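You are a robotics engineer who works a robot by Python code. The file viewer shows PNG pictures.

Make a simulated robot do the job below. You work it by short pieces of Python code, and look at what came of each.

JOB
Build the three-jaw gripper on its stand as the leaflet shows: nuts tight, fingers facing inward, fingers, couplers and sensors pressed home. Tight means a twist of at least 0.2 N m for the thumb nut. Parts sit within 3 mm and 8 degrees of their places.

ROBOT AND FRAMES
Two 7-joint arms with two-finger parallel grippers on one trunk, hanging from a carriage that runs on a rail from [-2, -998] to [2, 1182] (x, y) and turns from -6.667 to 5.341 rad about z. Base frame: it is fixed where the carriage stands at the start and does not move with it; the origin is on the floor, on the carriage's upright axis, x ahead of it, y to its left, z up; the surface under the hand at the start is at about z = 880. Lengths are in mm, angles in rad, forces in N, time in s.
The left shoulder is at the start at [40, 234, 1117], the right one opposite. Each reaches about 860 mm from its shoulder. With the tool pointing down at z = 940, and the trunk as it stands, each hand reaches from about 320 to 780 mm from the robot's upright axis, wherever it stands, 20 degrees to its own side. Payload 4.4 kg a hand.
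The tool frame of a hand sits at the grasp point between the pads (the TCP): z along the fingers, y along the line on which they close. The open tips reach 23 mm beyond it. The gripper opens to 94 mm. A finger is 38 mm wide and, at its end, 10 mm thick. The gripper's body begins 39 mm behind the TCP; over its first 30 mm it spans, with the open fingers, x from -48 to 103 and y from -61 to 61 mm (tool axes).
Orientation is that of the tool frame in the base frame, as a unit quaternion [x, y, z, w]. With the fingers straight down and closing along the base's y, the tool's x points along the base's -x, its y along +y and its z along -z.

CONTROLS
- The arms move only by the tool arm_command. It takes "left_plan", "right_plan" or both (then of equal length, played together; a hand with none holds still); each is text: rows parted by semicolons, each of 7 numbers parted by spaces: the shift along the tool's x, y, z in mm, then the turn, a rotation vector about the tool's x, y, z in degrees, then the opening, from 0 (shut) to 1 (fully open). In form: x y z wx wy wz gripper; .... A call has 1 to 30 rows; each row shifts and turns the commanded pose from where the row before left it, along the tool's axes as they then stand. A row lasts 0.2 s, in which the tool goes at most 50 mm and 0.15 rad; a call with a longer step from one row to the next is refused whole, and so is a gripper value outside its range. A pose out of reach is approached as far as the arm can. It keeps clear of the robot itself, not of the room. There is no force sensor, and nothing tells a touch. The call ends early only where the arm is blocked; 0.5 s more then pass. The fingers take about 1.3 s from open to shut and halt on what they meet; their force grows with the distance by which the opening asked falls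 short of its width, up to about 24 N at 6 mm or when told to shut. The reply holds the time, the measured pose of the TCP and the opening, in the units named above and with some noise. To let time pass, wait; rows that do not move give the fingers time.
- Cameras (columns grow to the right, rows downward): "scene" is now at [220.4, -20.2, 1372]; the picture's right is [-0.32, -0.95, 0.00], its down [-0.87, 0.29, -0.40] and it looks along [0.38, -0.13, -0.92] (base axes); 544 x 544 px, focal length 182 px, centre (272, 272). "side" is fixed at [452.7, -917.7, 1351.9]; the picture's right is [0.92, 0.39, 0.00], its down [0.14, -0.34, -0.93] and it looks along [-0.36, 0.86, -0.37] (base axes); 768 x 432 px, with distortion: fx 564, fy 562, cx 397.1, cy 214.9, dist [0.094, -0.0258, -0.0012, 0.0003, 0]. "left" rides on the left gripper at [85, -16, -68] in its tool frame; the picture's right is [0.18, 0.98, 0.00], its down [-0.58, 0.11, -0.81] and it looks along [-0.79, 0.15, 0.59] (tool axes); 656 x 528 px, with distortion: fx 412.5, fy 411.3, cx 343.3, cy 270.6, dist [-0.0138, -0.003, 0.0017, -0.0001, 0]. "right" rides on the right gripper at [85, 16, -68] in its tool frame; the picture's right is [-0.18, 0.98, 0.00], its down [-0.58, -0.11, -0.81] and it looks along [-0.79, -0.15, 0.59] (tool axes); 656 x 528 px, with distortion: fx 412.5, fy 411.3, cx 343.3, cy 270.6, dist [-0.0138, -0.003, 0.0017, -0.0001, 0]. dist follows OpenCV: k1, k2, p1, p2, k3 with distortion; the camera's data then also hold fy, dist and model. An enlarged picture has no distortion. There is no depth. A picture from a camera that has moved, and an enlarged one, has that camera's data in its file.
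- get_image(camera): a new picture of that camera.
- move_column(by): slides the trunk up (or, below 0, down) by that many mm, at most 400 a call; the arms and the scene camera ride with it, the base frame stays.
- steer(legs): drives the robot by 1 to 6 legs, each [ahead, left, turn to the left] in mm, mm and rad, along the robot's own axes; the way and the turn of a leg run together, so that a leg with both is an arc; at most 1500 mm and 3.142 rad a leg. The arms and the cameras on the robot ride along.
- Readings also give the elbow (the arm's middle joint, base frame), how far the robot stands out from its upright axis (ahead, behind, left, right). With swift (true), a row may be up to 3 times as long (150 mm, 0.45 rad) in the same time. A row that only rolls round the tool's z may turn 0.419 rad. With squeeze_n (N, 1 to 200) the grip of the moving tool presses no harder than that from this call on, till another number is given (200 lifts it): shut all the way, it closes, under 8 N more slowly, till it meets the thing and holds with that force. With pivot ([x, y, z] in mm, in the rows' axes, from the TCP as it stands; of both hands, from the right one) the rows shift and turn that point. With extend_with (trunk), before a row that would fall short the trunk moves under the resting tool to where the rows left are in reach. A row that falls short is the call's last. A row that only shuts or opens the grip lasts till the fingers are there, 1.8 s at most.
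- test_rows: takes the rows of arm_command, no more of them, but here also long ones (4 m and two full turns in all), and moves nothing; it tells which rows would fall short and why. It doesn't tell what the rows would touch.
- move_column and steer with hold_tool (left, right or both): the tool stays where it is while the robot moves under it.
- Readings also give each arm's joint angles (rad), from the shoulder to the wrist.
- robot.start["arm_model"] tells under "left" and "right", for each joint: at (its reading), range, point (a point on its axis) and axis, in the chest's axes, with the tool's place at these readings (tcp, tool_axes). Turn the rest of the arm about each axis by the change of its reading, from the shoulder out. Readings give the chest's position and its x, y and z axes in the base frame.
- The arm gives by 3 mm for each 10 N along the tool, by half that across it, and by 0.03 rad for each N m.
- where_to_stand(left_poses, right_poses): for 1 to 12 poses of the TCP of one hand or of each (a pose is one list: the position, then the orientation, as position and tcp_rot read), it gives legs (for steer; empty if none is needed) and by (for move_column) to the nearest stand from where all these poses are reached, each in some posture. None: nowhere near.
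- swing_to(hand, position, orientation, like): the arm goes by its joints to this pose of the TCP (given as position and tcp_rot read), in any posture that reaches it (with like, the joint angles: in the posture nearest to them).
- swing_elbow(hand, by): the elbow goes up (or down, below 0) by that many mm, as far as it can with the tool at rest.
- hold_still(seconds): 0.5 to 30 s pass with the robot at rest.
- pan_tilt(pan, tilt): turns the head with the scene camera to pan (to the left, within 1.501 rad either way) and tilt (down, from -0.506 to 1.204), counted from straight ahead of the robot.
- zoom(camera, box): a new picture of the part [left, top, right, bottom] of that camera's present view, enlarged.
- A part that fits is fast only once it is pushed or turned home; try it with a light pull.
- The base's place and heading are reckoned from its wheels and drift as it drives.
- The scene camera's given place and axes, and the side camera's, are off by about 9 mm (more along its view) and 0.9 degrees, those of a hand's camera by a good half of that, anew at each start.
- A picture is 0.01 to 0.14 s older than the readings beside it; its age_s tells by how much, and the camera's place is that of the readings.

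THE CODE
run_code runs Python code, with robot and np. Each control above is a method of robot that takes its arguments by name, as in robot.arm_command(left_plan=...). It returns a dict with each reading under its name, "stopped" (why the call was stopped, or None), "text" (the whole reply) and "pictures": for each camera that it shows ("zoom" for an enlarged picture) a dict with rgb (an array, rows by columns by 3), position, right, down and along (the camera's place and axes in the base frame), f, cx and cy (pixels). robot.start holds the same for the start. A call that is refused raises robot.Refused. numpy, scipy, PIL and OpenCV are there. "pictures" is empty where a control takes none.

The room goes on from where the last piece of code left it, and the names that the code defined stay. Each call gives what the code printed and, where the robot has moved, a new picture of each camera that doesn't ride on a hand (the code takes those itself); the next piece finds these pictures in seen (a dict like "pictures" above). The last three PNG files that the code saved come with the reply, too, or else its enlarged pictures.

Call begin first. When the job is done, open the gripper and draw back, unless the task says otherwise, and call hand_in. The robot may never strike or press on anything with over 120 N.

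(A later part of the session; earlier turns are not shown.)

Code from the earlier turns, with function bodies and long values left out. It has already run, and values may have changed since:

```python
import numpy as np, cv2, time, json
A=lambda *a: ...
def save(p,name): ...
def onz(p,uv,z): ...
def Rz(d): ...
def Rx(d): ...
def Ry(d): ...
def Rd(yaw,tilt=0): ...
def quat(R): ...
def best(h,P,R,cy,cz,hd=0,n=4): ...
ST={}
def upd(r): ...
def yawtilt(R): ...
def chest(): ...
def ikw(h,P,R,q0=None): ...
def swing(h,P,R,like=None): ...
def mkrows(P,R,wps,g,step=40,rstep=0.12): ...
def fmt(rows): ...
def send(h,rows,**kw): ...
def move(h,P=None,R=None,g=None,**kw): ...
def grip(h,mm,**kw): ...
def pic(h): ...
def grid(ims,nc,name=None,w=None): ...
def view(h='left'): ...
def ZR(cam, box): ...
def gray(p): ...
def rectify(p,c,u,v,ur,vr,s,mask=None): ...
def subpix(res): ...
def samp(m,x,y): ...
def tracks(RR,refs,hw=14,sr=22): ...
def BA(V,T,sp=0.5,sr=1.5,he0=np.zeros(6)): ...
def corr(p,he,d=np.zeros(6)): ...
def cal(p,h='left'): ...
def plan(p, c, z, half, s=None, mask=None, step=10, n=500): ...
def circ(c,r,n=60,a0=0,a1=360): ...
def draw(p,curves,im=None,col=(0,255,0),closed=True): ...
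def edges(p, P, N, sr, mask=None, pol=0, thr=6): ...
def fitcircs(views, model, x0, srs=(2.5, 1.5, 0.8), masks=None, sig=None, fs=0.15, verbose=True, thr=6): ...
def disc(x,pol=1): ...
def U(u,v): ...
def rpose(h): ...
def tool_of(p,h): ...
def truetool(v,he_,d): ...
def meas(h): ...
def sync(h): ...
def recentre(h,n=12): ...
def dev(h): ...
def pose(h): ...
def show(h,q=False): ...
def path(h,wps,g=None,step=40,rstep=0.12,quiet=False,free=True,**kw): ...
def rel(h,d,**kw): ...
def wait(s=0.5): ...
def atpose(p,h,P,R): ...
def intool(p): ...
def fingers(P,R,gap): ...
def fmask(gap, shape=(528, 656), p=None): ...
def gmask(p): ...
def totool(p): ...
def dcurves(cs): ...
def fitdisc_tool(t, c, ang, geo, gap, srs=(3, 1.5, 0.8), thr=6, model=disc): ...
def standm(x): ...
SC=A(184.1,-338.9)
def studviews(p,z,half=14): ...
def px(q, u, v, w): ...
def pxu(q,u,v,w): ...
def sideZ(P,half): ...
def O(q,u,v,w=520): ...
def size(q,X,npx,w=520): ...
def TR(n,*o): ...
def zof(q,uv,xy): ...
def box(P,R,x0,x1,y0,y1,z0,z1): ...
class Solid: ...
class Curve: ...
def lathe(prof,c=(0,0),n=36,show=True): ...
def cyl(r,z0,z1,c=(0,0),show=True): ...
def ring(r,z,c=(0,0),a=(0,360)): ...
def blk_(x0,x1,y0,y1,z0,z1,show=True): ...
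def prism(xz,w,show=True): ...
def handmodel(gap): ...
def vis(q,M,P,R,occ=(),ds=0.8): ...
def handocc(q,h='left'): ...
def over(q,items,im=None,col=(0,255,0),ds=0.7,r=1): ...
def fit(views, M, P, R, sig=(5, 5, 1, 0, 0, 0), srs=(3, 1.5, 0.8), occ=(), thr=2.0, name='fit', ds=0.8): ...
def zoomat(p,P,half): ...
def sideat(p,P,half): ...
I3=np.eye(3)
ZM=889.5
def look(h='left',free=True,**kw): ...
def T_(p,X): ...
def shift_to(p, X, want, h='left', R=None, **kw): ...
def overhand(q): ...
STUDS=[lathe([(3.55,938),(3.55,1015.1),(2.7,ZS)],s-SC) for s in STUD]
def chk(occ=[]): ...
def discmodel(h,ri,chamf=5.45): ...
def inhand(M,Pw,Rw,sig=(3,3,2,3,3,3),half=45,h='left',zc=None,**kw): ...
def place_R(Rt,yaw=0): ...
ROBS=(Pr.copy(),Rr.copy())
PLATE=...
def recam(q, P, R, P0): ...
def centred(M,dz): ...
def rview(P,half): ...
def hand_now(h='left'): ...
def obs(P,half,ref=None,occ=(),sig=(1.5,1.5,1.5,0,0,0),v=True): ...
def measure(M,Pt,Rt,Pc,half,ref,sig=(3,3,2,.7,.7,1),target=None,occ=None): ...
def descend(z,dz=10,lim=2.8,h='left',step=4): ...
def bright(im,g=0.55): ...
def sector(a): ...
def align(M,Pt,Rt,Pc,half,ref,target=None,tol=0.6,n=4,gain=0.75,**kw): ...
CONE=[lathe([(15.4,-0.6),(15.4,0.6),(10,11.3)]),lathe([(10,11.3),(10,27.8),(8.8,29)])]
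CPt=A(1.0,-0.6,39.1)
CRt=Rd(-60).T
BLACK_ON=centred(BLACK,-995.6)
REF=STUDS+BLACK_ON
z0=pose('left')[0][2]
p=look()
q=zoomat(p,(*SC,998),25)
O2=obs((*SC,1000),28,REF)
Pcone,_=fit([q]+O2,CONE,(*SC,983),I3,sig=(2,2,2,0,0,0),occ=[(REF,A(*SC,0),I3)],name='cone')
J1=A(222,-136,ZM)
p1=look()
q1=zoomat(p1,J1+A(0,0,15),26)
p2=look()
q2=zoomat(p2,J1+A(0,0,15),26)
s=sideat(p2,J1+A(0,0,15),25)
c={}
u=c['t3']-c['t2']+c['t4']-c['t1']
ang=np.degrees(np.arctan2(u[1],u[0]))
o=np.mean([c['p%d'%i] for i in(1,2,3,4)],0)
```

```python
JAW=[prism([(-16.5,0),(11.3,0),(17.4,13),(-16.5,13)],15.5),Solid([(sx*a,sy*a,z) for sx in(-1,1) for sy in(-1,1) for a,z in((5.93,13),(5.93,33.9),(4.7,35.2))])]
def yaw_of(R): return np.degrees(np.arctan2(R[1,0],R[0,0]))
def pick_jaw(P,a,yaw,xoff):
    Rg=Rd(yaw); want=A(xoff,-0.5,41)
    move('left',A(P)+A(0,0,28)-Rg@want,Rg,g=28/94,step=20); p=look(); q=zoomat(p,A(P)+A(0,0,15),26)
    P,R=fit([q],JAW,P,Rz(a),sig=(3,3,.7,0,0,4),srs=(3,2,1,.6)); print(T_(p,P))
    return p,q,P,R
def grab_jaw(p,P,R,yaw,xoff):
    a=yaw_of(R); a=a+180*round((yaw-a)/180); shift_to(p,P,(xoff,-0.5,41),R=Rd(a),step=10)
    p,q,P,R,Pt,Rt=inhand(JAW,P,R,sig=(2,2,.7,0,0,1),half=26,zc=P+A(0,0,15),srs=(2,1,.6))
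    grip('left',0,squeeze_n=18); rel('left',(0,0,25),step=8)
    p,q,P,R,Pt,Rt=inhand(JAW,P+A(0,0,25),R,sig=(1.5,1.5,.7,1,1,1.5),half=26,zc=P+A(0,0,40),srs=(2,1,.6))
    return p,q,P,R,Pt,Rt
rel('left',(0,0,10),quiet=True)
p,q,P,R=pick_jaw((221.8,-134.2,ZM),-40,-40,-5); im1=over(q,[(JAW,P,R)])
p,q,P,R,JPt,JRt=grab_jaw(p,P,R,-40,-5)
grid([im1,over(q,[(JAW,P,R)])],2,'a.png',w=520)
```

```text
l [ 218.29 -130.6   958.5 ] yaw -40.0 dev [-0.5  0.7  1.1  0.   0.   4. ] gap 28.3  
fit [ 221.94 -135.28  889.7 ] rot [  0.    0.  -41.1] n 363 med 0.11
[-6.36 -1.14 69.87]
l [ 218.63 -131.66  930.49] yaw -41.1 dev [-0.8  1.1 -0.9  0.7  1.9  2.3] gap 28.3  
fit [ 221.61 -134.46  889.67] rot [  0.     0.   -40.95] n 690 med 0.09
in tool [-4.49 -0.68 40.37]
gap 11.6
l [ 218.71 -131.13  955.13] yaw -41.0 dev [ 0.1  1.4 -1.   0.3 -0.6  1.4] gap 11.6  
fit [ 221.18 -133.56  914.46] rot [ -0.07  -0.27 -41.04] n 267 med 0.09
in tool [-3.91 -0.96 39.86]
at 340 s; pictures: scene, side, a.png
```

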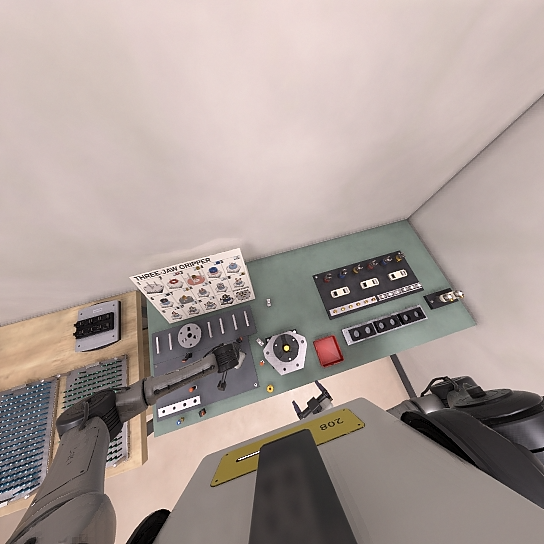

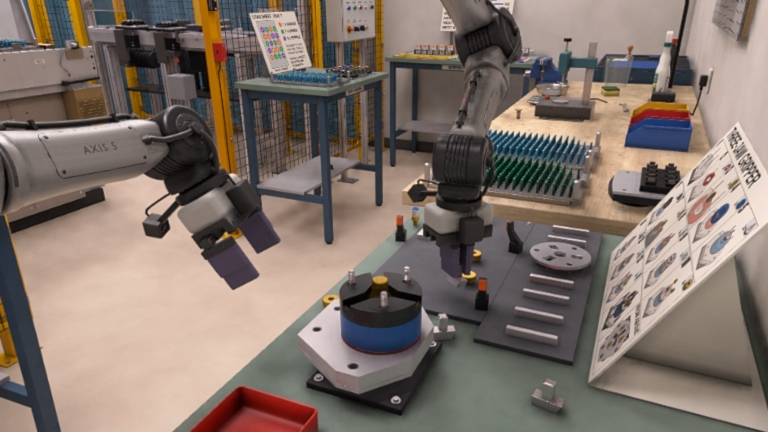

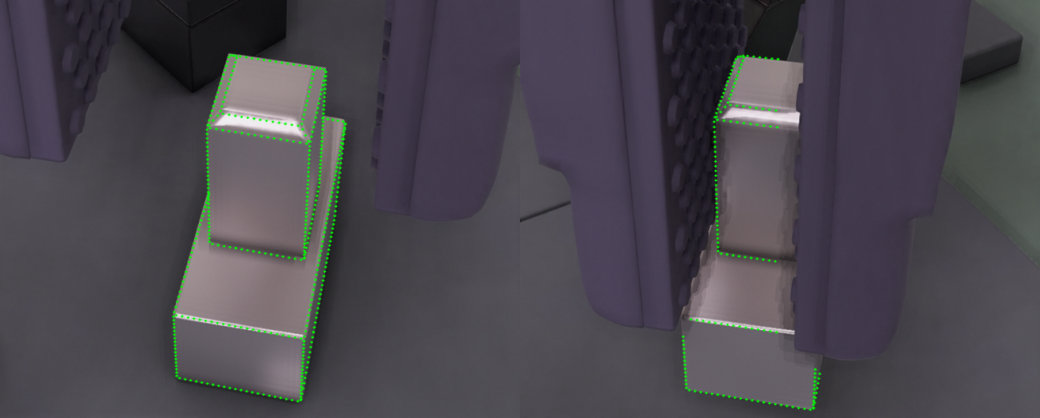

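```python
KC=A(184.15,-339.1); KA=-0.2
CONE_ON=[lathe([(15.4,982.1),(15.4,983.3),(10,994)],Pcone[:2]-SC),lathe([(10,994),(10,1010.5),(8.8,1011.7)],Pcone[:2]-SC)]
REF=STUDS+BLACK_ON+CONE_ON
def chan(a,r=29.3): return KC+r*A(np.cos(np.radians(a+KA)),np.sin(np.radians(a+KA)))
def handrel(M,Pt,Rt,ref,zc,half,z0=995.6,sig=(2,2,.7,0,0,.7),extra=[],free=True):
    # pose of the held part in the stand's frame, by the hand camera
    p=look(free=free); q=zoomat(p,zc,half); P,R=p['tool']; held=(M,P+R@Pt,R@Rt); S0=A(*SC,z0)
    Ps,Rs=fit([p,q],centred(ref,z0),S0,I3,sig=sig,srs=(2,1.2,.7),occ=[held]+extra,name=None,thr=1)
    return Rs.T@(held[1]-Ps)+S0,Rs.T@held[2],recam(q,Ps,Rs,S0),q
def jaw_report(a,Pm,Rm,n):
    l=Rz(-a-KA)@A(*(Pm[:2]-KC),0); print(n,'r %.2f lateral %.2f z %.1f yaw err %.2f'%(l[0],l[1],Pm[2],(yaw_of(Rm)-a-KA)%360-180)); return l
def jaw_hover(a,Pt,Rt,yaw):
    Rg=Rd(yaw+KA); Pg=A(*chan(a),1000)-Rg@Pt; P=pose('left')[0]
    path('left',[((P[0],P[1],1010),None),((P[0]*.6+Pg[0]*.4,P[1]*.6+Pg[1]*.4,1080),None),((Pg[0],Pg[1],1080),Rg)],step=35); look()
    move('left',Pg,Rg,step=12)
def jaw_meas(a,Pt,Rt,free=True):
    Pm,Rm,qc,q=handrel(JAW,Pt,Rt,REF,(*chan(a),1000),35,free=free); l=jaw_report(a,Pm,Rm,'hand')
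    Po,Ro,O2=measure(JAW,Pt,Rt,(*chan(a),1005),25,REF,sig=(2,2,1,.3,.3,.5),target=chan(a)); l2=jaw_report(a,Po,Ro,'outside')
    qc.pop('hand')
    grid([bright(over(qc,[(JAW,Pm,Rm),(BLACK_ON,(*SC,0),I3)],r=.6),.7)]+[bright(over(o,[(JAW,Po,Ro)],r=.6),.7) for o in O2],3,'a.png',w=520)
    return l,l2
JPt=A(-4.4,-0.65,40.3); JRt=Rd(0).T
jaw_hover(120,JPt,JRt,-60); l,l2=jaw_meas(120,JPt,JRt)
```

```text
l [ 167.97 -309.53 1080.  ] yaw -60.2 dev [-2.   1.   2.9  4.2 -4.7 -1. ] gap 11.6  
l [ 167.97 -309.53 1040.3 ] yaw -60.2 dev [ 1.4  0.  -0.3  2.5 -3.7 -1. ] gap 11.6  
hand r 29.41 lateral -0.90 z 999.6 yaw err -0.06
offset [1.38 0.21] z 998.3 rot [  0.25  -0.1  -60.23] by readings [1.68 0.23] 999.8
outside r 28.80 lateral -1.30 z 998.3 yaw err -0.03
at 345 s; pictures: scene, side, a.png
```

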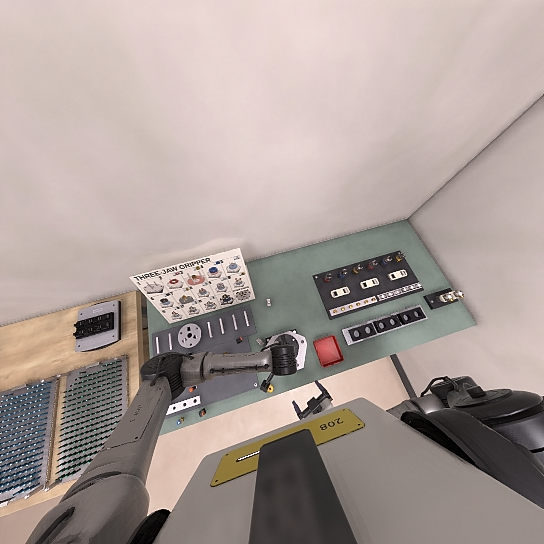

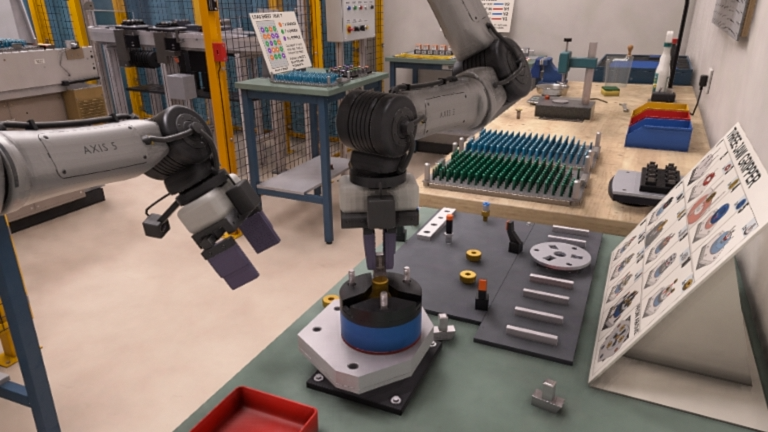

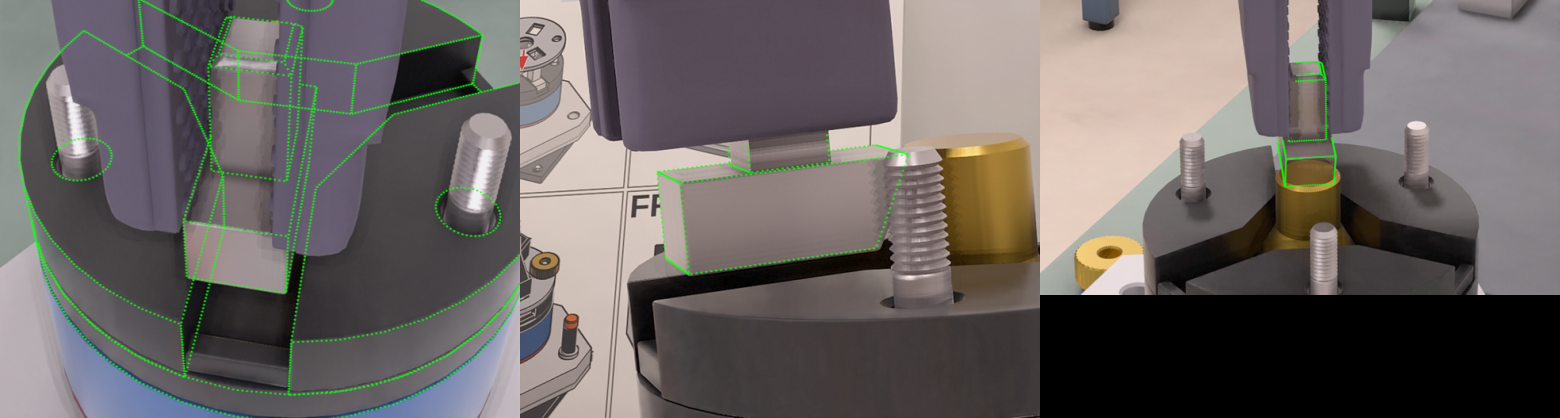

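```python
def jaw_align(a,Pt,Rt,l,l2,n=5):
    for i in range(n):
        e=0.5*(l+l2)-A(29.3,0,0); e[2]=0
        if abs(e[1])<0.4 and abs(e[0])<0.8: return True,l,l2
        if np.abs(e).max()>5: return False,l,l2
        rel('left',-0.75*(Rz(a)@e),quiet=True); l,l2=jaw_meas(a,Pt,Rt)
    return False,l,l2
def jaw_down(a,Pt,Rt):
    z0=pose('left')[0][2]-Pt[2]
    ok=descend(992+Pt[2],dz=4,step=2,lim=2.5) and descend(980.3+Pt[2],dz=4,step=2,lim=2.5)
    return jaw_meas(a,Pt,Rt,free=False)
ok,l,l2=jaw_align(120,JPt,JRt,l,l2)
if ok: l,l2=jaw_down(120,JPt,JRt)
```

```text
hand r 28.83 lateral -0.17 z 999.4 yaw err -0.05
offset [ 0.94 -0.71] z 998.0 rot [  0.24  -0.11 -60.25] by readings [-0.12 -0.07] 998.9
outside r 28.22 lateral -0.46 z 998.0 yaw err -0.05
down at 1032.3 [-0.5  1.1 -0.6  0.3 -1.4  1.6]
contact at cmd 1020.6 [ 0.1 -1.   2.9 -8.2  0.9 -0.4]
hand r 28.51 lateral 0.67 z 983.3 yaw err -0.08
offset [ 0.29 -1.56] z 982.3 rot [ -0.37  -0.24 -60.33] by readings [ 0.84 -1.46] 983.4
outside r 27.81 lateral 0.52 z 982.3 yaw err -0.13
at 352 s; pictures: scene, side, a.png
```

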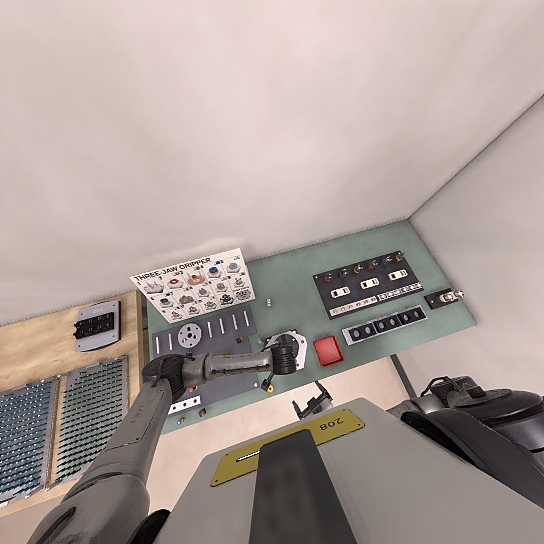

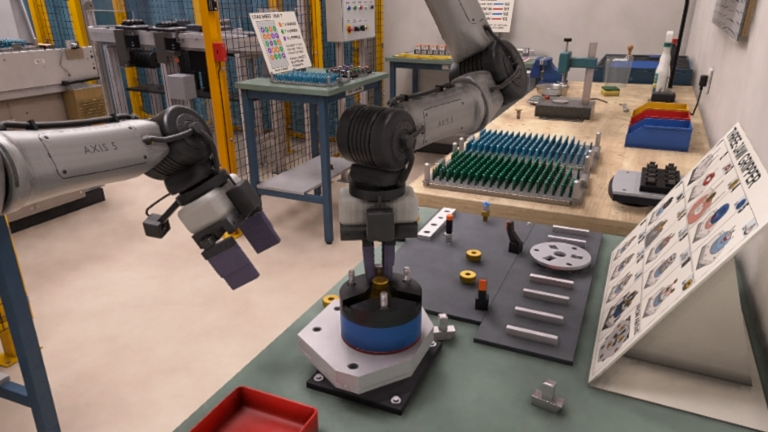

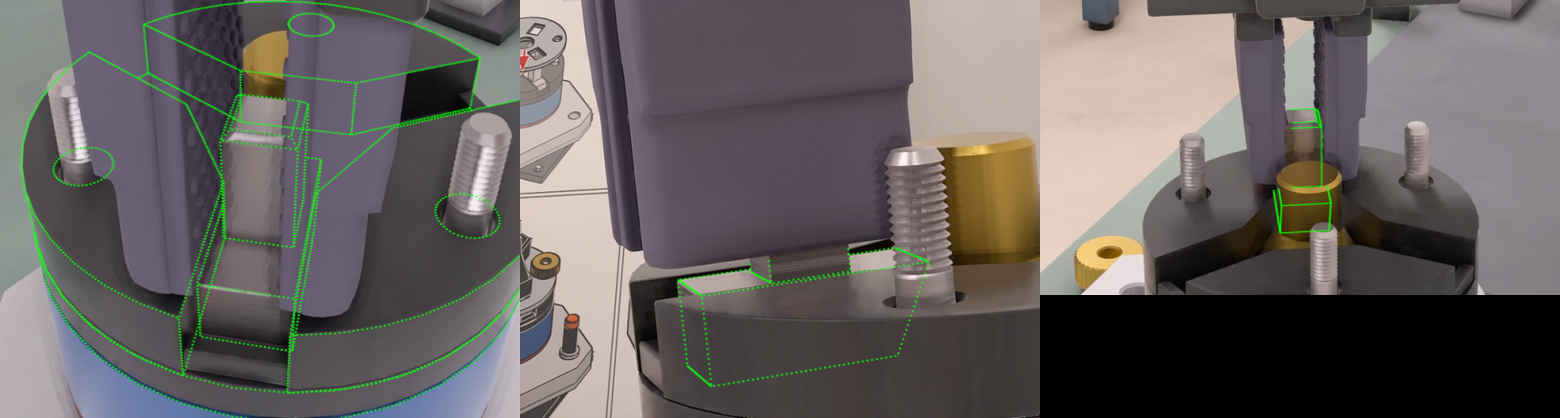

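```python
rel('left',Rz(120)@A(1.0,-0.4,1.2),free=False); l,l2=jaw_meas(120,JPt,JRt,free=False)
def jaw_release(a):
    grip('left',20); rel('left',(0,0,40),step=15,quiet=True); p=look(); q=zoomat(p,(*chan(a),1000),30); O2=obs((*chan(a),1000),25,REF,v=False)
    Po,Ro=fit(O2,JAW,(*chan(a),982),Rz(a+180),sig=(2,2,1,0,0,1),occ=[(REF,A(*SC,0),I3)],name=None); jaw_report(a,Po,Ro,'placed')
    return Po,Ro,[bright(over(o,[]),.7) for o in [q,O2[0]]]
PJ={}; PJ[120]=jaw_release(120); ims=PJ[120][2]
J2=A(236,-243,881)
path('left',[((200,-280,1070),None),((225,-235,1010),Rd(-100,10))],g=1); p=look(); q=zoomat(p,J2+A(0,0,15),45); s=sideat(p,J2+A(0,0,15),25)
grid(ims+[plan(q,J2,894,35,n=418),over(s,[])],2,'a.png',w=520)
```

```text
l [ 167.96 -308.99 1021.8 ] yaw -60.3 dev [ 0.8 -1.7  1.9 -8.6 -0.9 -1.2] gap 11.5  
hand r 28.47 lateral 0.66 z 983.2 yaw err 0.01
offset [ 0.23 -1.46] z 982.4 rot [ -0.36  -0.35 -60.24] by readings [ 0.82 -1.4 ] 983.4
outside r 27.92 lateral 0.53 z 982.4 yaw err -0.04
gap 20.4
placed r 28.03 lateral 0.37 z 982.2 yaw err 0.14
l [ 225. -235. 1010.] yaw -100.0 dev [-2.8  0.7 -1.4 -0.8  4.1 -1.3] gap 93.9
at 358 s; pictures: scene, side, a.png
```

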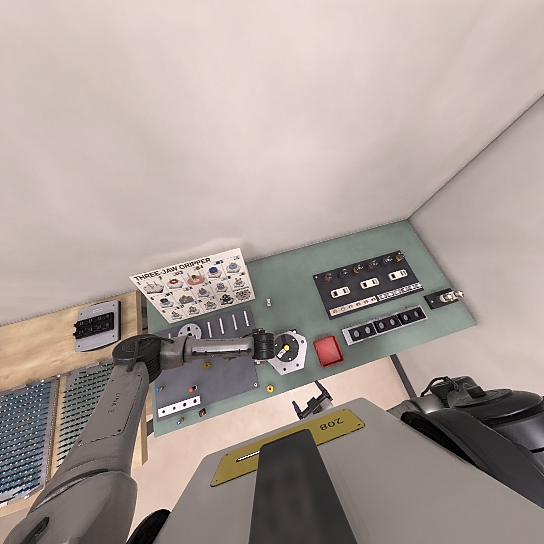

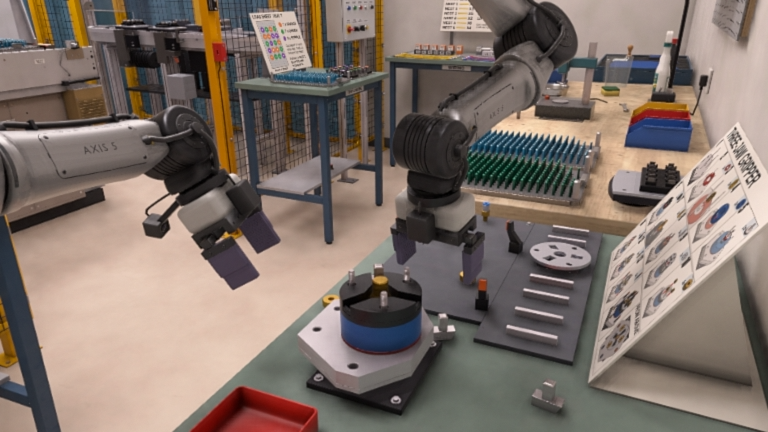

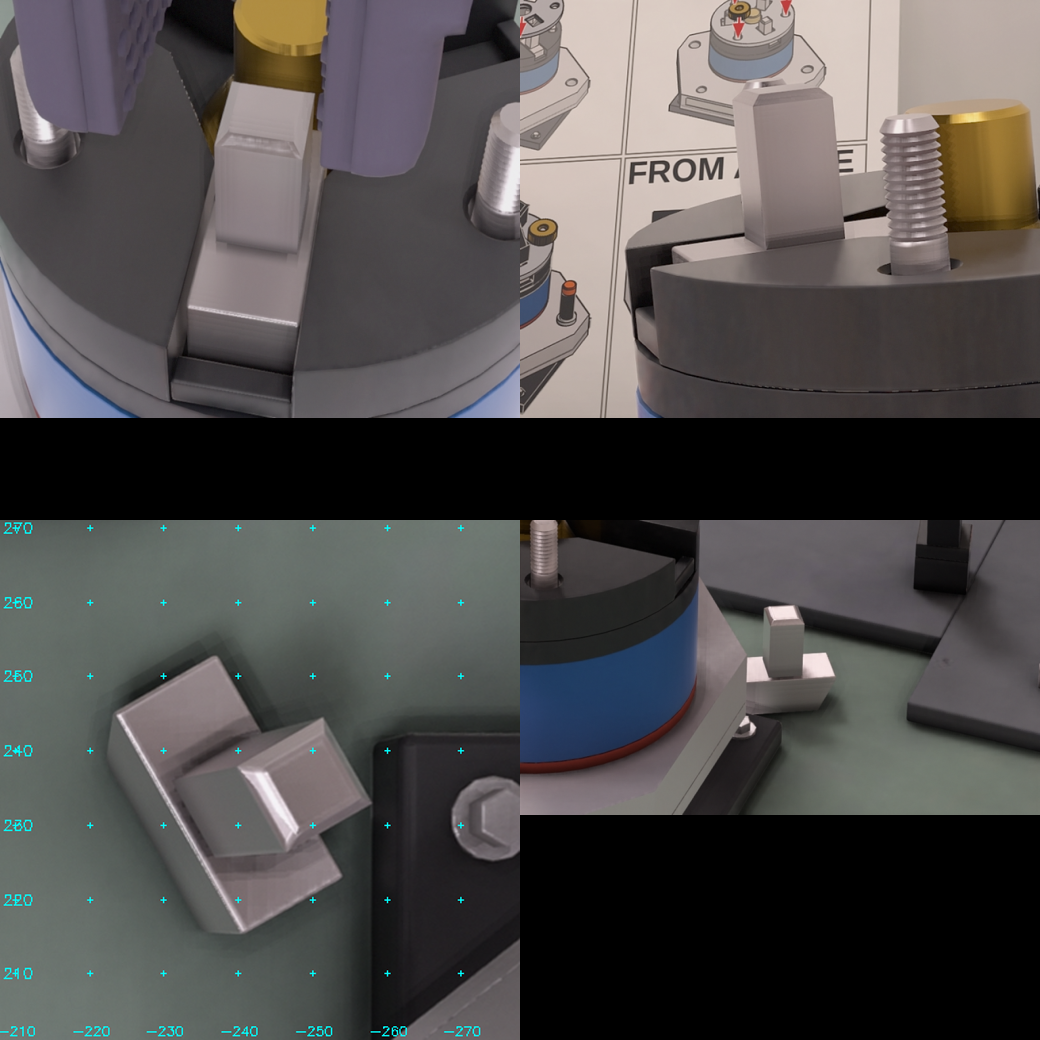

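```python
Pj,Rj=fit([q,s],JAW,(234,-238.5,881),Rz(30),sig=(3,3,2,0,0,4),srs=(3,2,1,.6),occ=[(PLATE,A(*SC,0),I3)])
def pick_jaw(P,a,yaw,want,gap=22,up=26):
    Rg=Rd(yaw)
    move('left',A(P)+A(0,0,up)-Rg@want,Rg,g=gap/94,step=20); p=look(); q=zoomat(p,A(P)+A(0,0,15),26)
    P,R=fit([q],JAW,P,Rz(a),sig=(3,3,.7,0,0,3),srs=(3,2,1,.6)); print(T_(p,P))
    return p,q,P,R
def grab_jaw(p,P,R,yaw,want):
    a=yaw_of(R); a=a+180*round((yaw-a)/180); shift_to(p,P,want,R=Rd(a),step=8)
    p,q,P,R,Pt0,Rt=inhand(JAW,P,R,sig=(2,2,.7,0,0,1),half=26,zc=P+A(0,0,15),srs=(2,1,.6))
    grip('left',0,squeeze_n=18); rel('left',(0,0,25),step=8)
    p,q,P,R,Pt,Rt=inhand(JAW,P+A(0,0,25),R,sig=(1.5,1.5,.7,1,1,1.5),half=26,zc=P+A(0,0,40),srs=(2,1,.6))
    return p,q,P,R,A(.7*Pt0[0]+.3*Pt[0],-0.65,.7*Pt0[2]+.3*Pt[2])
move('left',(236,-237,1010),Rd(-150),g=22/94)
want=A(2.5,-0.5,44)
p,q,P,R=pick_jaw(Pj,yaw_of(Rj),yaw_of(Rj)-180,want); s=sideat(p,P+A(0,0,45),60)
grid([over(q,[(JAW,P,R)]),overhand(s)],2,'a.png',w=560)
```

```text
fit [ 235.01 -238.58  880.84] rot [ 0.    0.   29.85] n 585 med 0.12
l [ 236. -237. 1010.] yaw -150.0 dev [0.8 0.3 1.2 3.3 3.  2.2] gap 33.5  
l [ 233.09 -240.26  950.84] yaw -150.2 dev [1.1 1.9 2.  3.3 3.  4.9] gap 21.7  
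fit [ 233.65 -239.11  880.91] rot [ 0.    0.   29.28] n 322 med 0.08
[ 0.42 -0.19 71.55]
at 362 s; pictures: scene, side, a.png
```

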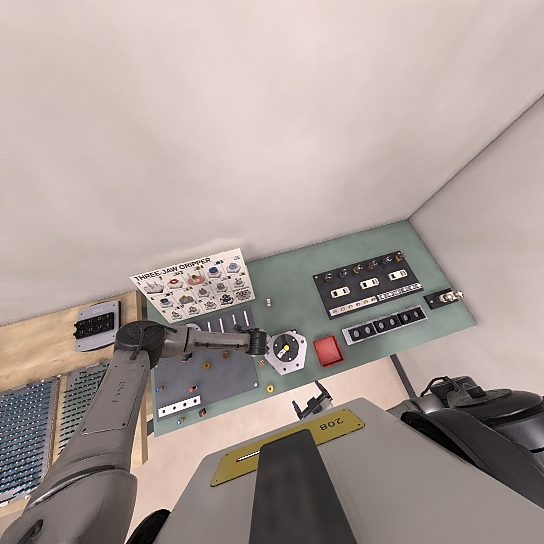

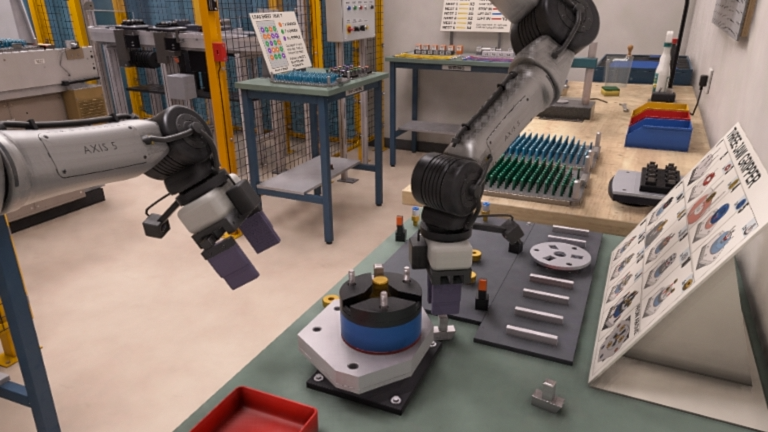

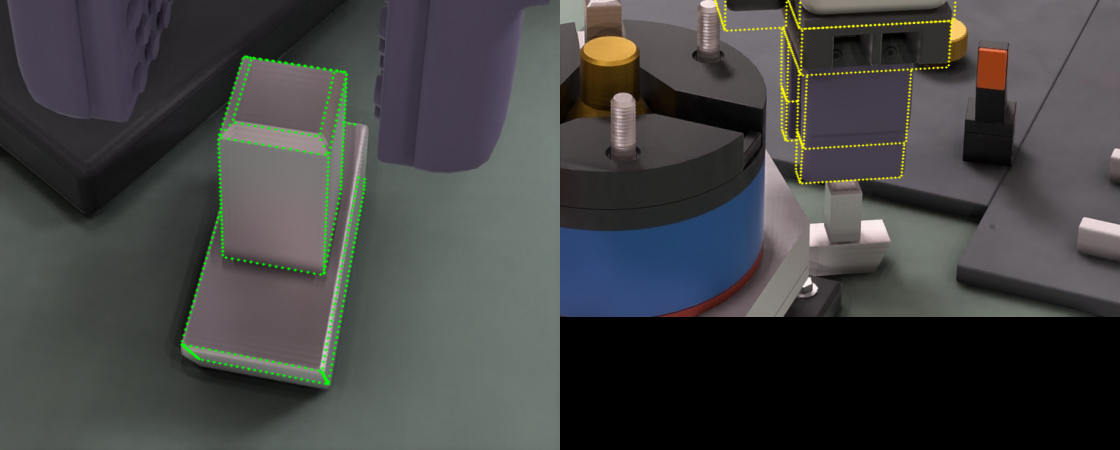

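```python
p,q,P,R,JPt=grab_jaw(p,P,R,-150,want); JRt=Rd(180).T; print(JPt); save(over(q,[(JAW,P,R)])[::2,::2],'b.png')
def placed(M,P,R):
    import copy; o=[]
    for m in M:
        m=copy.deepcopy(m); t=A(P)-A(*SC,0); m.a=m.a@R.T+t; m.b=m.b@R.T+t
        if hasattr(m,'eq'):
            for e in(m.eq,m.e1,m.e2): e[:,:3]=e[:,:3]@R.T; e[:,3]-=e[:,:3]@t
        o.append(m)
    return o
REF=REF+placed(JAW,*PJ[120][:2])
if abs(ST['left_finger_gap']-11.6)<1.5:
    P=pose('left')[0]; move('left',(P[0],P[1],1080))
    Rg=Rd(-120+KA); Pg=A(*chan(240),1001)-Rg@JPt; move('left',(Pg[0],Pg[1],1080),Rg); look(); move('left',Pg,Rg,step=12)
    l,l2=jaw_meas(240,JPt,JRt)
```

```text
l [ 231.67 -240.95  924.58] yaw -150.7 dev [-0.1 -0.8 -1.6  1.4  2.4  6.5] gap 21.7  
fit [ 234.39 -239.1   881.  ] rot [ 0.    0.   29.23] n 572 med 0.13
in tool [ 3.96 -0.66 42.43]
gap 11.6
l [ 231.44 -241.53  948.66] yaw -150.6 dev [ 1.   0.9 -1.2  1.   1.4 -5.2] gap 11.6  
fit [ 235.85 -238.34  905.68] rot [-0.12  0.11 28.85] n 356 med 0.18
in tool [ 4.74 -0.69 41.44]
[ 4.19 -0.65 42.13]
l [ 232.03 -241.34 1080.  ] yaw -150.7 dev [-1.5  0.7 -0.6  0.6  0.4 -3.3] gap 11.6  
l [ 167.86 -368.37 1080.  ] yaw -120.2 dev [ 0.2 -0.5 -0.6 -2.2 -8.2  1.8] gap 11.6  
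l [ 167.86 -368.37 1043.13] yaw -120.2 dev [-0.2  1.   0.3  0.7  2.7 -0.9] gap 11.6  
hand r 28.17 lateral -0.04 z 1001.4 yaw err 0.03
offset [0.68 0.19] z 1000.6 rot [ 0.1   0.11 59.79] by readings [-0.08  0.9 ] 1001.6
outside r 28.80 lateral 0.50 z 1000.6 yaw err -0.01
at 372 s; pictures: scene, side, b.png, a.png
```

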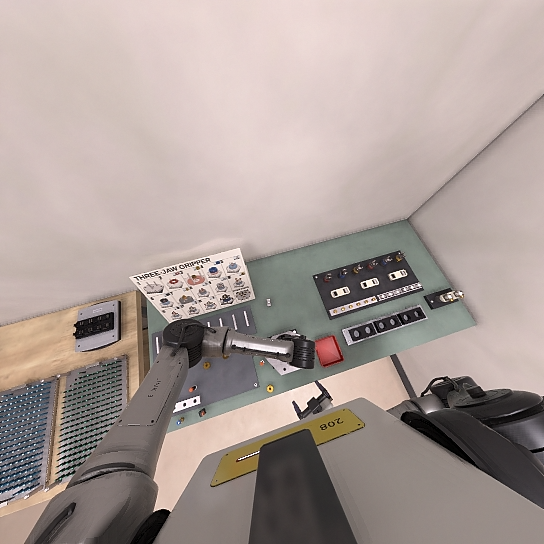

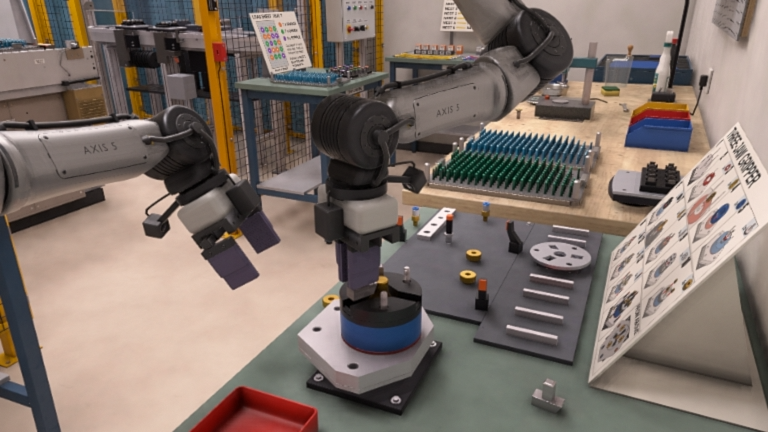

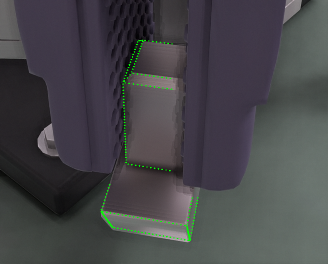

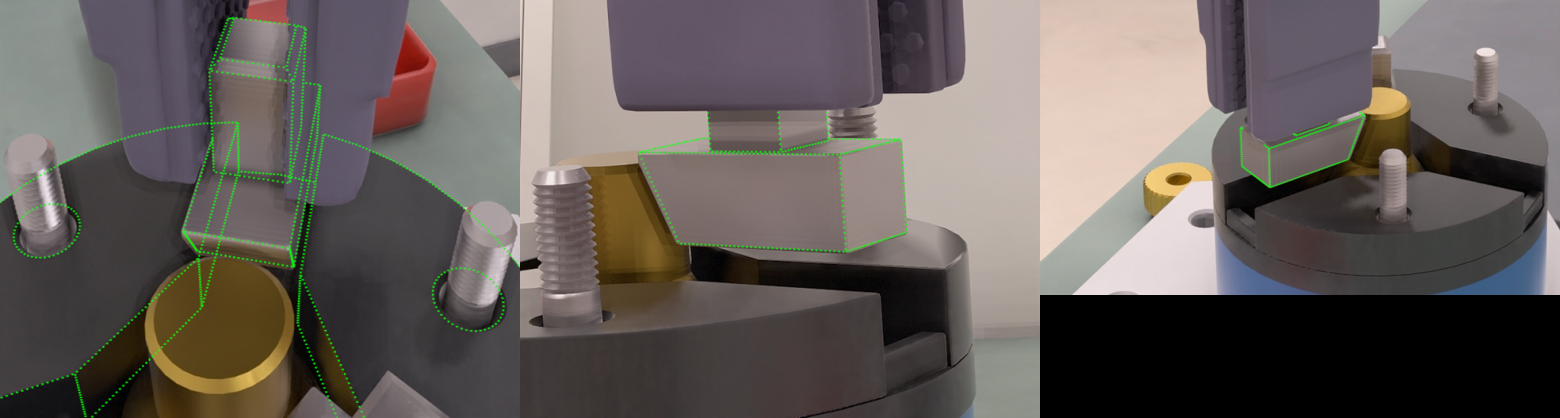

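```python
ok,l,l2=jaw_align(240,JPt,JRt,l,l2)
if ok:
    l,l2=jaw_down(240,JPt,JRt)
    if l2[2]<984:
        rel('left',(0,0,1.5),free=False,quiet=True); PJ[240]=jaw_release(240); REF=REF+placed(JAW,*PJ[240][:2]); ims=PJ[240][2]
        J3=A(399,-333,881)
        path('left',[((220,-360,1070),None),((380,-335,1040),Rd(-10)),((385,-335,965),None)],g=24/94); p=look(); q=zoomat(p,J3+A(0,0,15),35); s=sideat(p,J3+A(0,0,15),25)
        grid(ims+[plan(q,J3,894,35,n=418),over(s,[])],4,'a.png',w=400)
```

```text
hand r 29.38 lateral 0.23 z 1001.6 yaw err -0.00
offset [ 0.37 -0.74] z 1001.3 rot [ 0.1   0.11 59.8 ] by readings [0.72 0.7 ] 1001.1
outside r 29.75 lateral 0.69 z 1001.3 yaw err -0.00
hand r 28.68 lateral -1.12 z 1001.4 yaw err -0.02
offset [-0.39  0.51] z 1001.0 rot [ 0.1   0.11 59.81] by readings [-0.98  2.  ] 1001.3
outside r 29.06 lateral -0.59 z 1001.0 yaw err 0.01
hand r 28.67 lateral -1.07 z 1001.4 yaw err -0.01
offset [-0.39  0.5 ] z 1001.0 rot [ 0.1   0.12 59.81] by readings [-0.98  2.  ] 1001.3
outside r 29.07 lateral -0.59 z 1001.0 yaw err 0.01
hand r 29.40 lateral 0.16 z 1002.2 yaw err 0.01
offset [ 0.26 -0.8 ] z 1001.8 rot [ 0.1   0.1  59.81] by readings [-0.18  1.  ] 1002.4
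outside r 29.86 lateral 0.62 z 1001.8 yaw err 0.01
contact at cmd 1034.1 [-0.7  0.6  4.8 -0.1 -1.  -0.6]
hand r 28.94 lateral -0.11 z 996.7 yaw err 0.01
offset [-0.33 -0.63] z 996.0 rot [ 0.09 -0.02 59.83] by readings [-0.9   0.74] 996.5
outside r 30.00 lateral 0.03 z 996.0 yaw err 0.03
gap 20.2
placed r 29.37 lateral 0.12 z 981.7 yaw err 0.23
l [ 385. -335.  965.] yaw -10.0 dev [ 2.9 -0.6 -0.6 -1.8  2.2 -3.7] gap 24.5
at 389 s; pictures: scene, side, a.png
```

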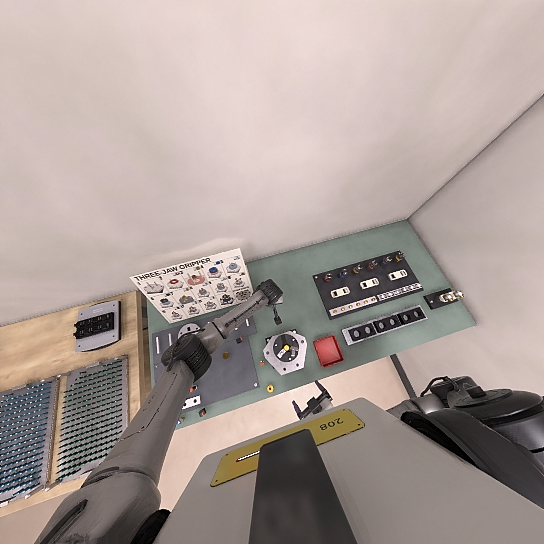

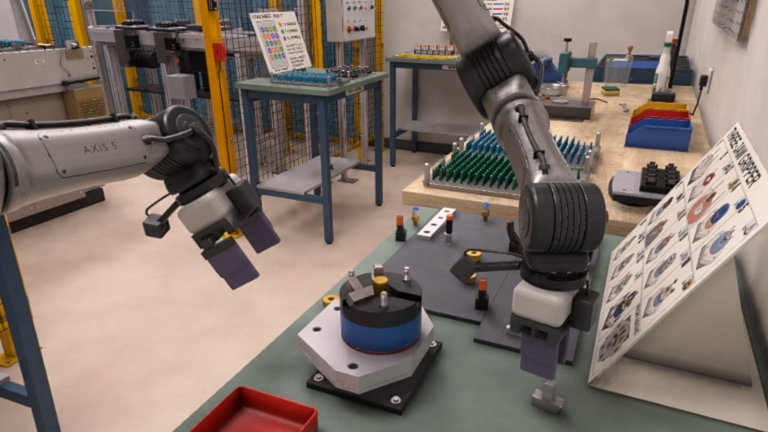

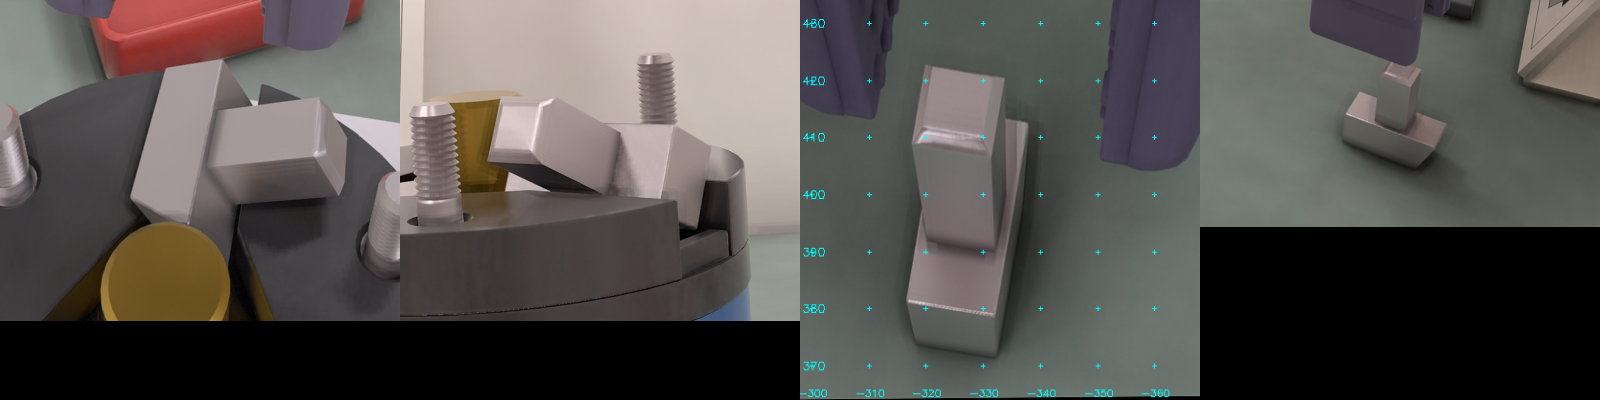

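```python
REF=STUDS+BLACK_ON+CONE_ON+placed(JAW,*PJ[120][:2])
path('left',[((385,-335,1040),None),((260,-350,1085),Rd(-90)),((175,-360,1060),Rd(-120))],g=60/94); p=look(); C2=A(*chan(240),1000); q=zoomat(p,C2,30); O2=obs(C2,25,REF)
Rj0=Rz(60)@Rx(-60); Pj0=A(*chan(240),995)+Rz(240)@A(0,2,0)
print(Rj0@A(0,0,1))
Pj,Rj=fit([q]+O2,JAW,Pj0,Rj0,sig=(3,3,3,8,8,5),srs=(5,3,2,1,.7),occ=[(REF,A(*SC,0),I3)]); print(Rz(-240)@(Pj-A(*KC,0)),Rz(-240)@Rj)
grid([bright(over(o,[(JAW,Pj,Rj)],r=.7),.7) for o in [q]+O2],3,'a.png',w=520)
```

```text
l [ 175. -360. 1060.] yaw -120.0 dev [-0.8  0.3 -0.3  2.5  3.7 -1.7] gap 60.5  
reg right [-0.08  0.43  0.04]
reg side [-0.01  0.17  0.41]
[-0.75  0.43  0.5 ]
fit [ 175.   -368.45  994.21] rot [-56.   -32.15  53.81] n 704 med 0.18
[ 30.     6.75 994.21] [[-1.    0.   -0.  ]
 [ 0.   -0.47 -0.88]
 [-0.   -0.88  0.47]]
at 394 s; pictures: scene, side, a.png
```

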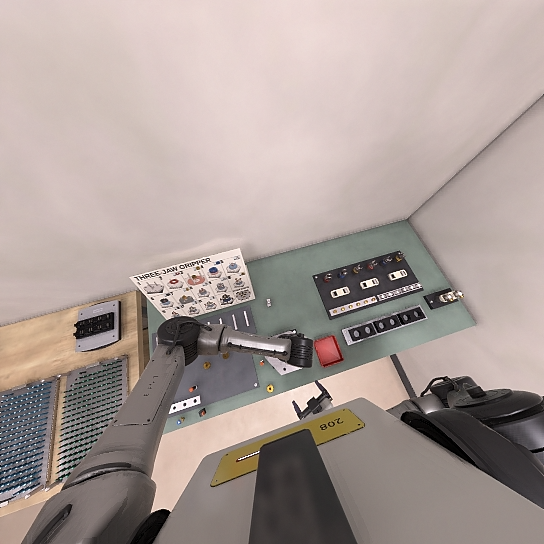

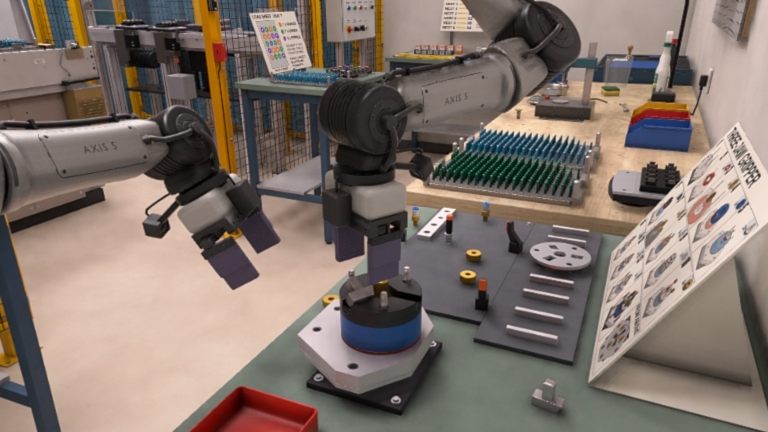

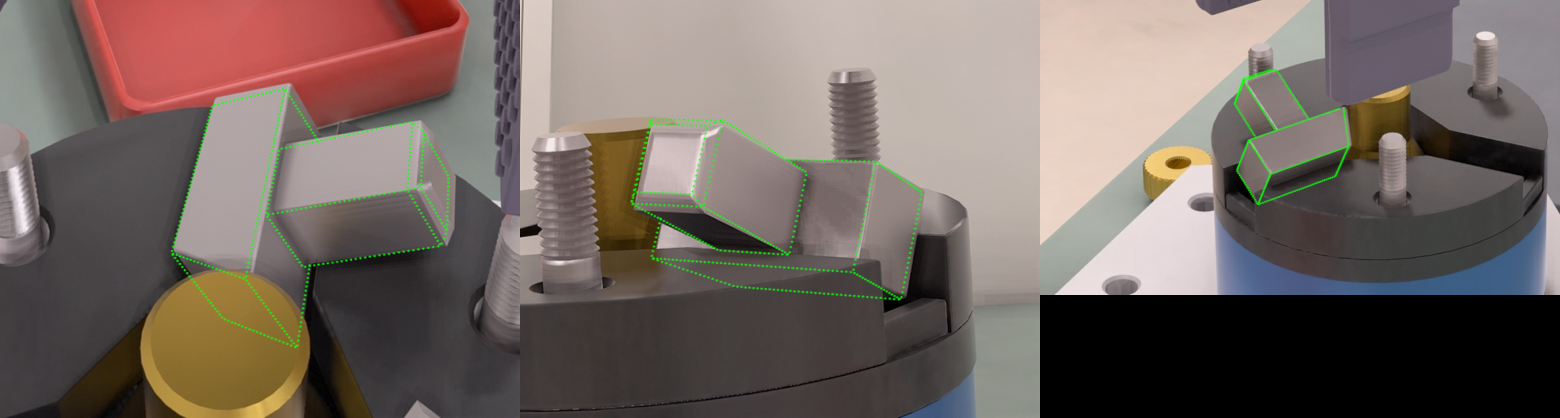

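```python
move('right',ROBS[0]+A(-70,-110,0))
Rg=Rd(-210,42); Cw=A(*KC,0)+Rz(240)@A(30,-15,1002); want=A(-19,-0.6,23); Pg=Cw-Rg@want; print(Pg)
print(ikw('left',Pg,Rg))
P,R=pose('left'); wps=[((175,-360,1090),None),(None,Rd(-210)),(Pg+A(0,0,45),Rg)]
rows=mkrows(P,R,wps,17.5/94); print(len(rows)); print(robot.test_rows(left_plan=fmt(rows))['text'])
path('left',wps,g=17.5/94); show('left',True); p=look(); q=zoomat(p,Cw,30)
Pj2,Rj2=fit([q],JAW,Pj,Rj,sig=(2,2,1,1,1,1),srs=(2,1,.7),occ=[(REF,A(*SC,0),I3)])
s=sideat(p,Cw+A(0,0,30),70)
grid([bright(over(q,[(JAW,Pj2,Rj2)],r=.7),.7),overhand(s)],2,'a.png',w=600)
```

```text
r [ -63.41 -473.23 1031.61] yaw 20.0 dev [ 0.2  1.6 -1.3  0.6  1.7 -1.7] gap 94.0  
[ 154.76 -357.47 1031.81]
(array([ 0.07,  0.26, -1.59,  1.87, -0.59, -1.27, -1.99]), np.float64(1.757785650632539e-13), np.float64(0.0), array([1.22, 0.66, 0.97, 0.64, 2.27, 0.74, 1.02]))
22
every row is in reach
l [ 154.76 -357.47 1076.81] yaw 150.0 dev [-0.7 -0.2 -0.8 -1.2 -3.8 -0.9] gap 17.4  
l [ 154.76 -357.47 1076.81] yaw 150.0 dev [-0.7 -0.2 -0.8 -1.2 -3.8 -0.9] gap 17.4 [ 0.82 -0.06 -2.34  2.01 -0.09 -1.7  -1.21] 
fit [ 175.03 -368.48  994.38] rot [-56.28 -32.1   53.61] n 144 med 0.12
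at 401 s; pictures: scene, side, a.png
```

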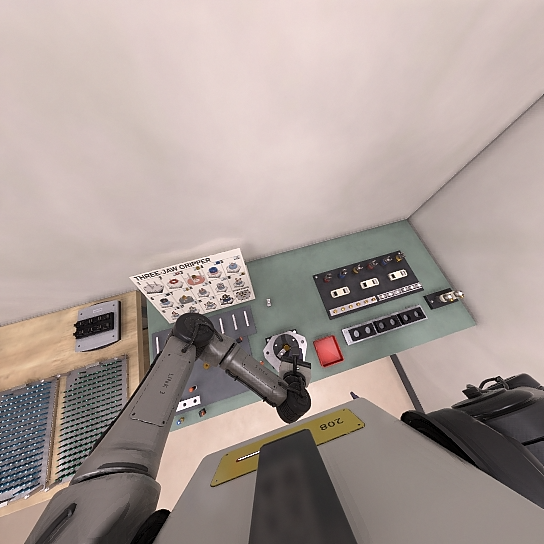

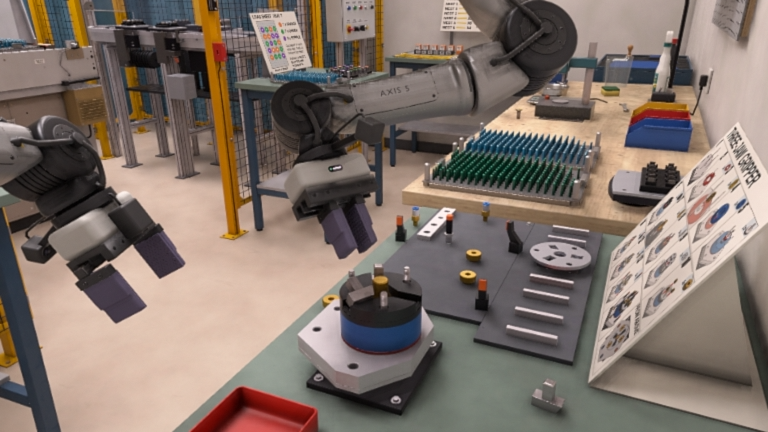

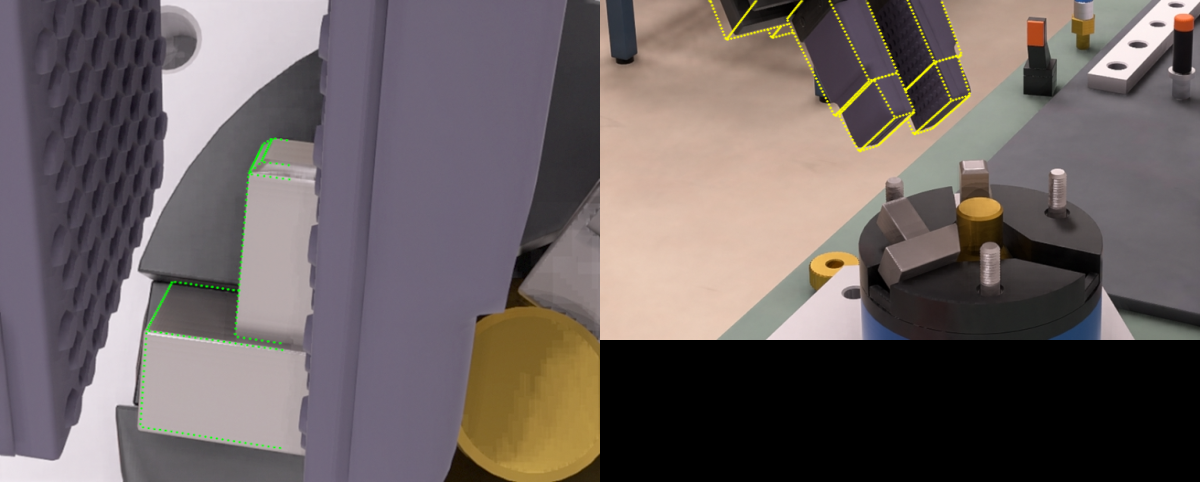

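```python
move('left',Pg+A(0,0,18),Rg,step=8); p=look(); q=zoomat(p,Cw,22)
Pj2,Rj2=fit([q],JAW,Pj,Rj,sig=(2,2,.7,.3,.3,.3),srs=(2,1,.7),occ=[(REF,A(*SC,0),I3)]); Cp=Cw+(Pj2-Pj); print(T_(p,Cp))
im1=bright(over(q,[(JAW,Pj2,Rj2)],r=.7),.7)
shift_to(p,Cp+A(0,0,14),want,step=4)
ok=descend(pose('left')[0][2]-14,dz=5,step=2,lim=2.2)
p=look(free=False); q=zoomat(p,Cw,22); Pj2,Rj2=fit([q],JAW,Pj,Rj,sig=(2,2,.7,.3,.3,.3),srs=(2,1,.7),occ=[(REF,A(*SC,0),I3)]); print(T_(p,Cw+(Pj2-Pj)))
s=sideat(p,Cw+A(0,0,5),30)
grid([im1,bright(over(q,[(JAW,Pj2,Rj2)],r=.7),.7),bright(s['rgb'],.7)],3,'a.png',w=520)
```

```text
l [ 154.76 -357.47 1049.81] yaw 150.0 dev [-0.2  0.9 -0.   0.6 -4.3 -0.2] gap 17.4  
fit [ 174.64 -368.2   994.35] rot [-56.01 -32.15  53.81] n 105 med 0.13
[-31.63  -0.91  35.76]
l [ 154.32 -357.13 1045.94] yaw 150.0 dev [ 1.1  0.9 -0.5  0.5 -3.8  0.4] gap 17.4  
down at 1031.9 [ 0.8  1.3 -0.4  0.5 -3.8  0.4]
fit [ 174.93 -368.57  994.32] rot [-56.02 -32.16  53.79] n 114 med 0.10
[-18.28   0.11  23.18]
at 407 s; pictures: scene, side, a.png
```

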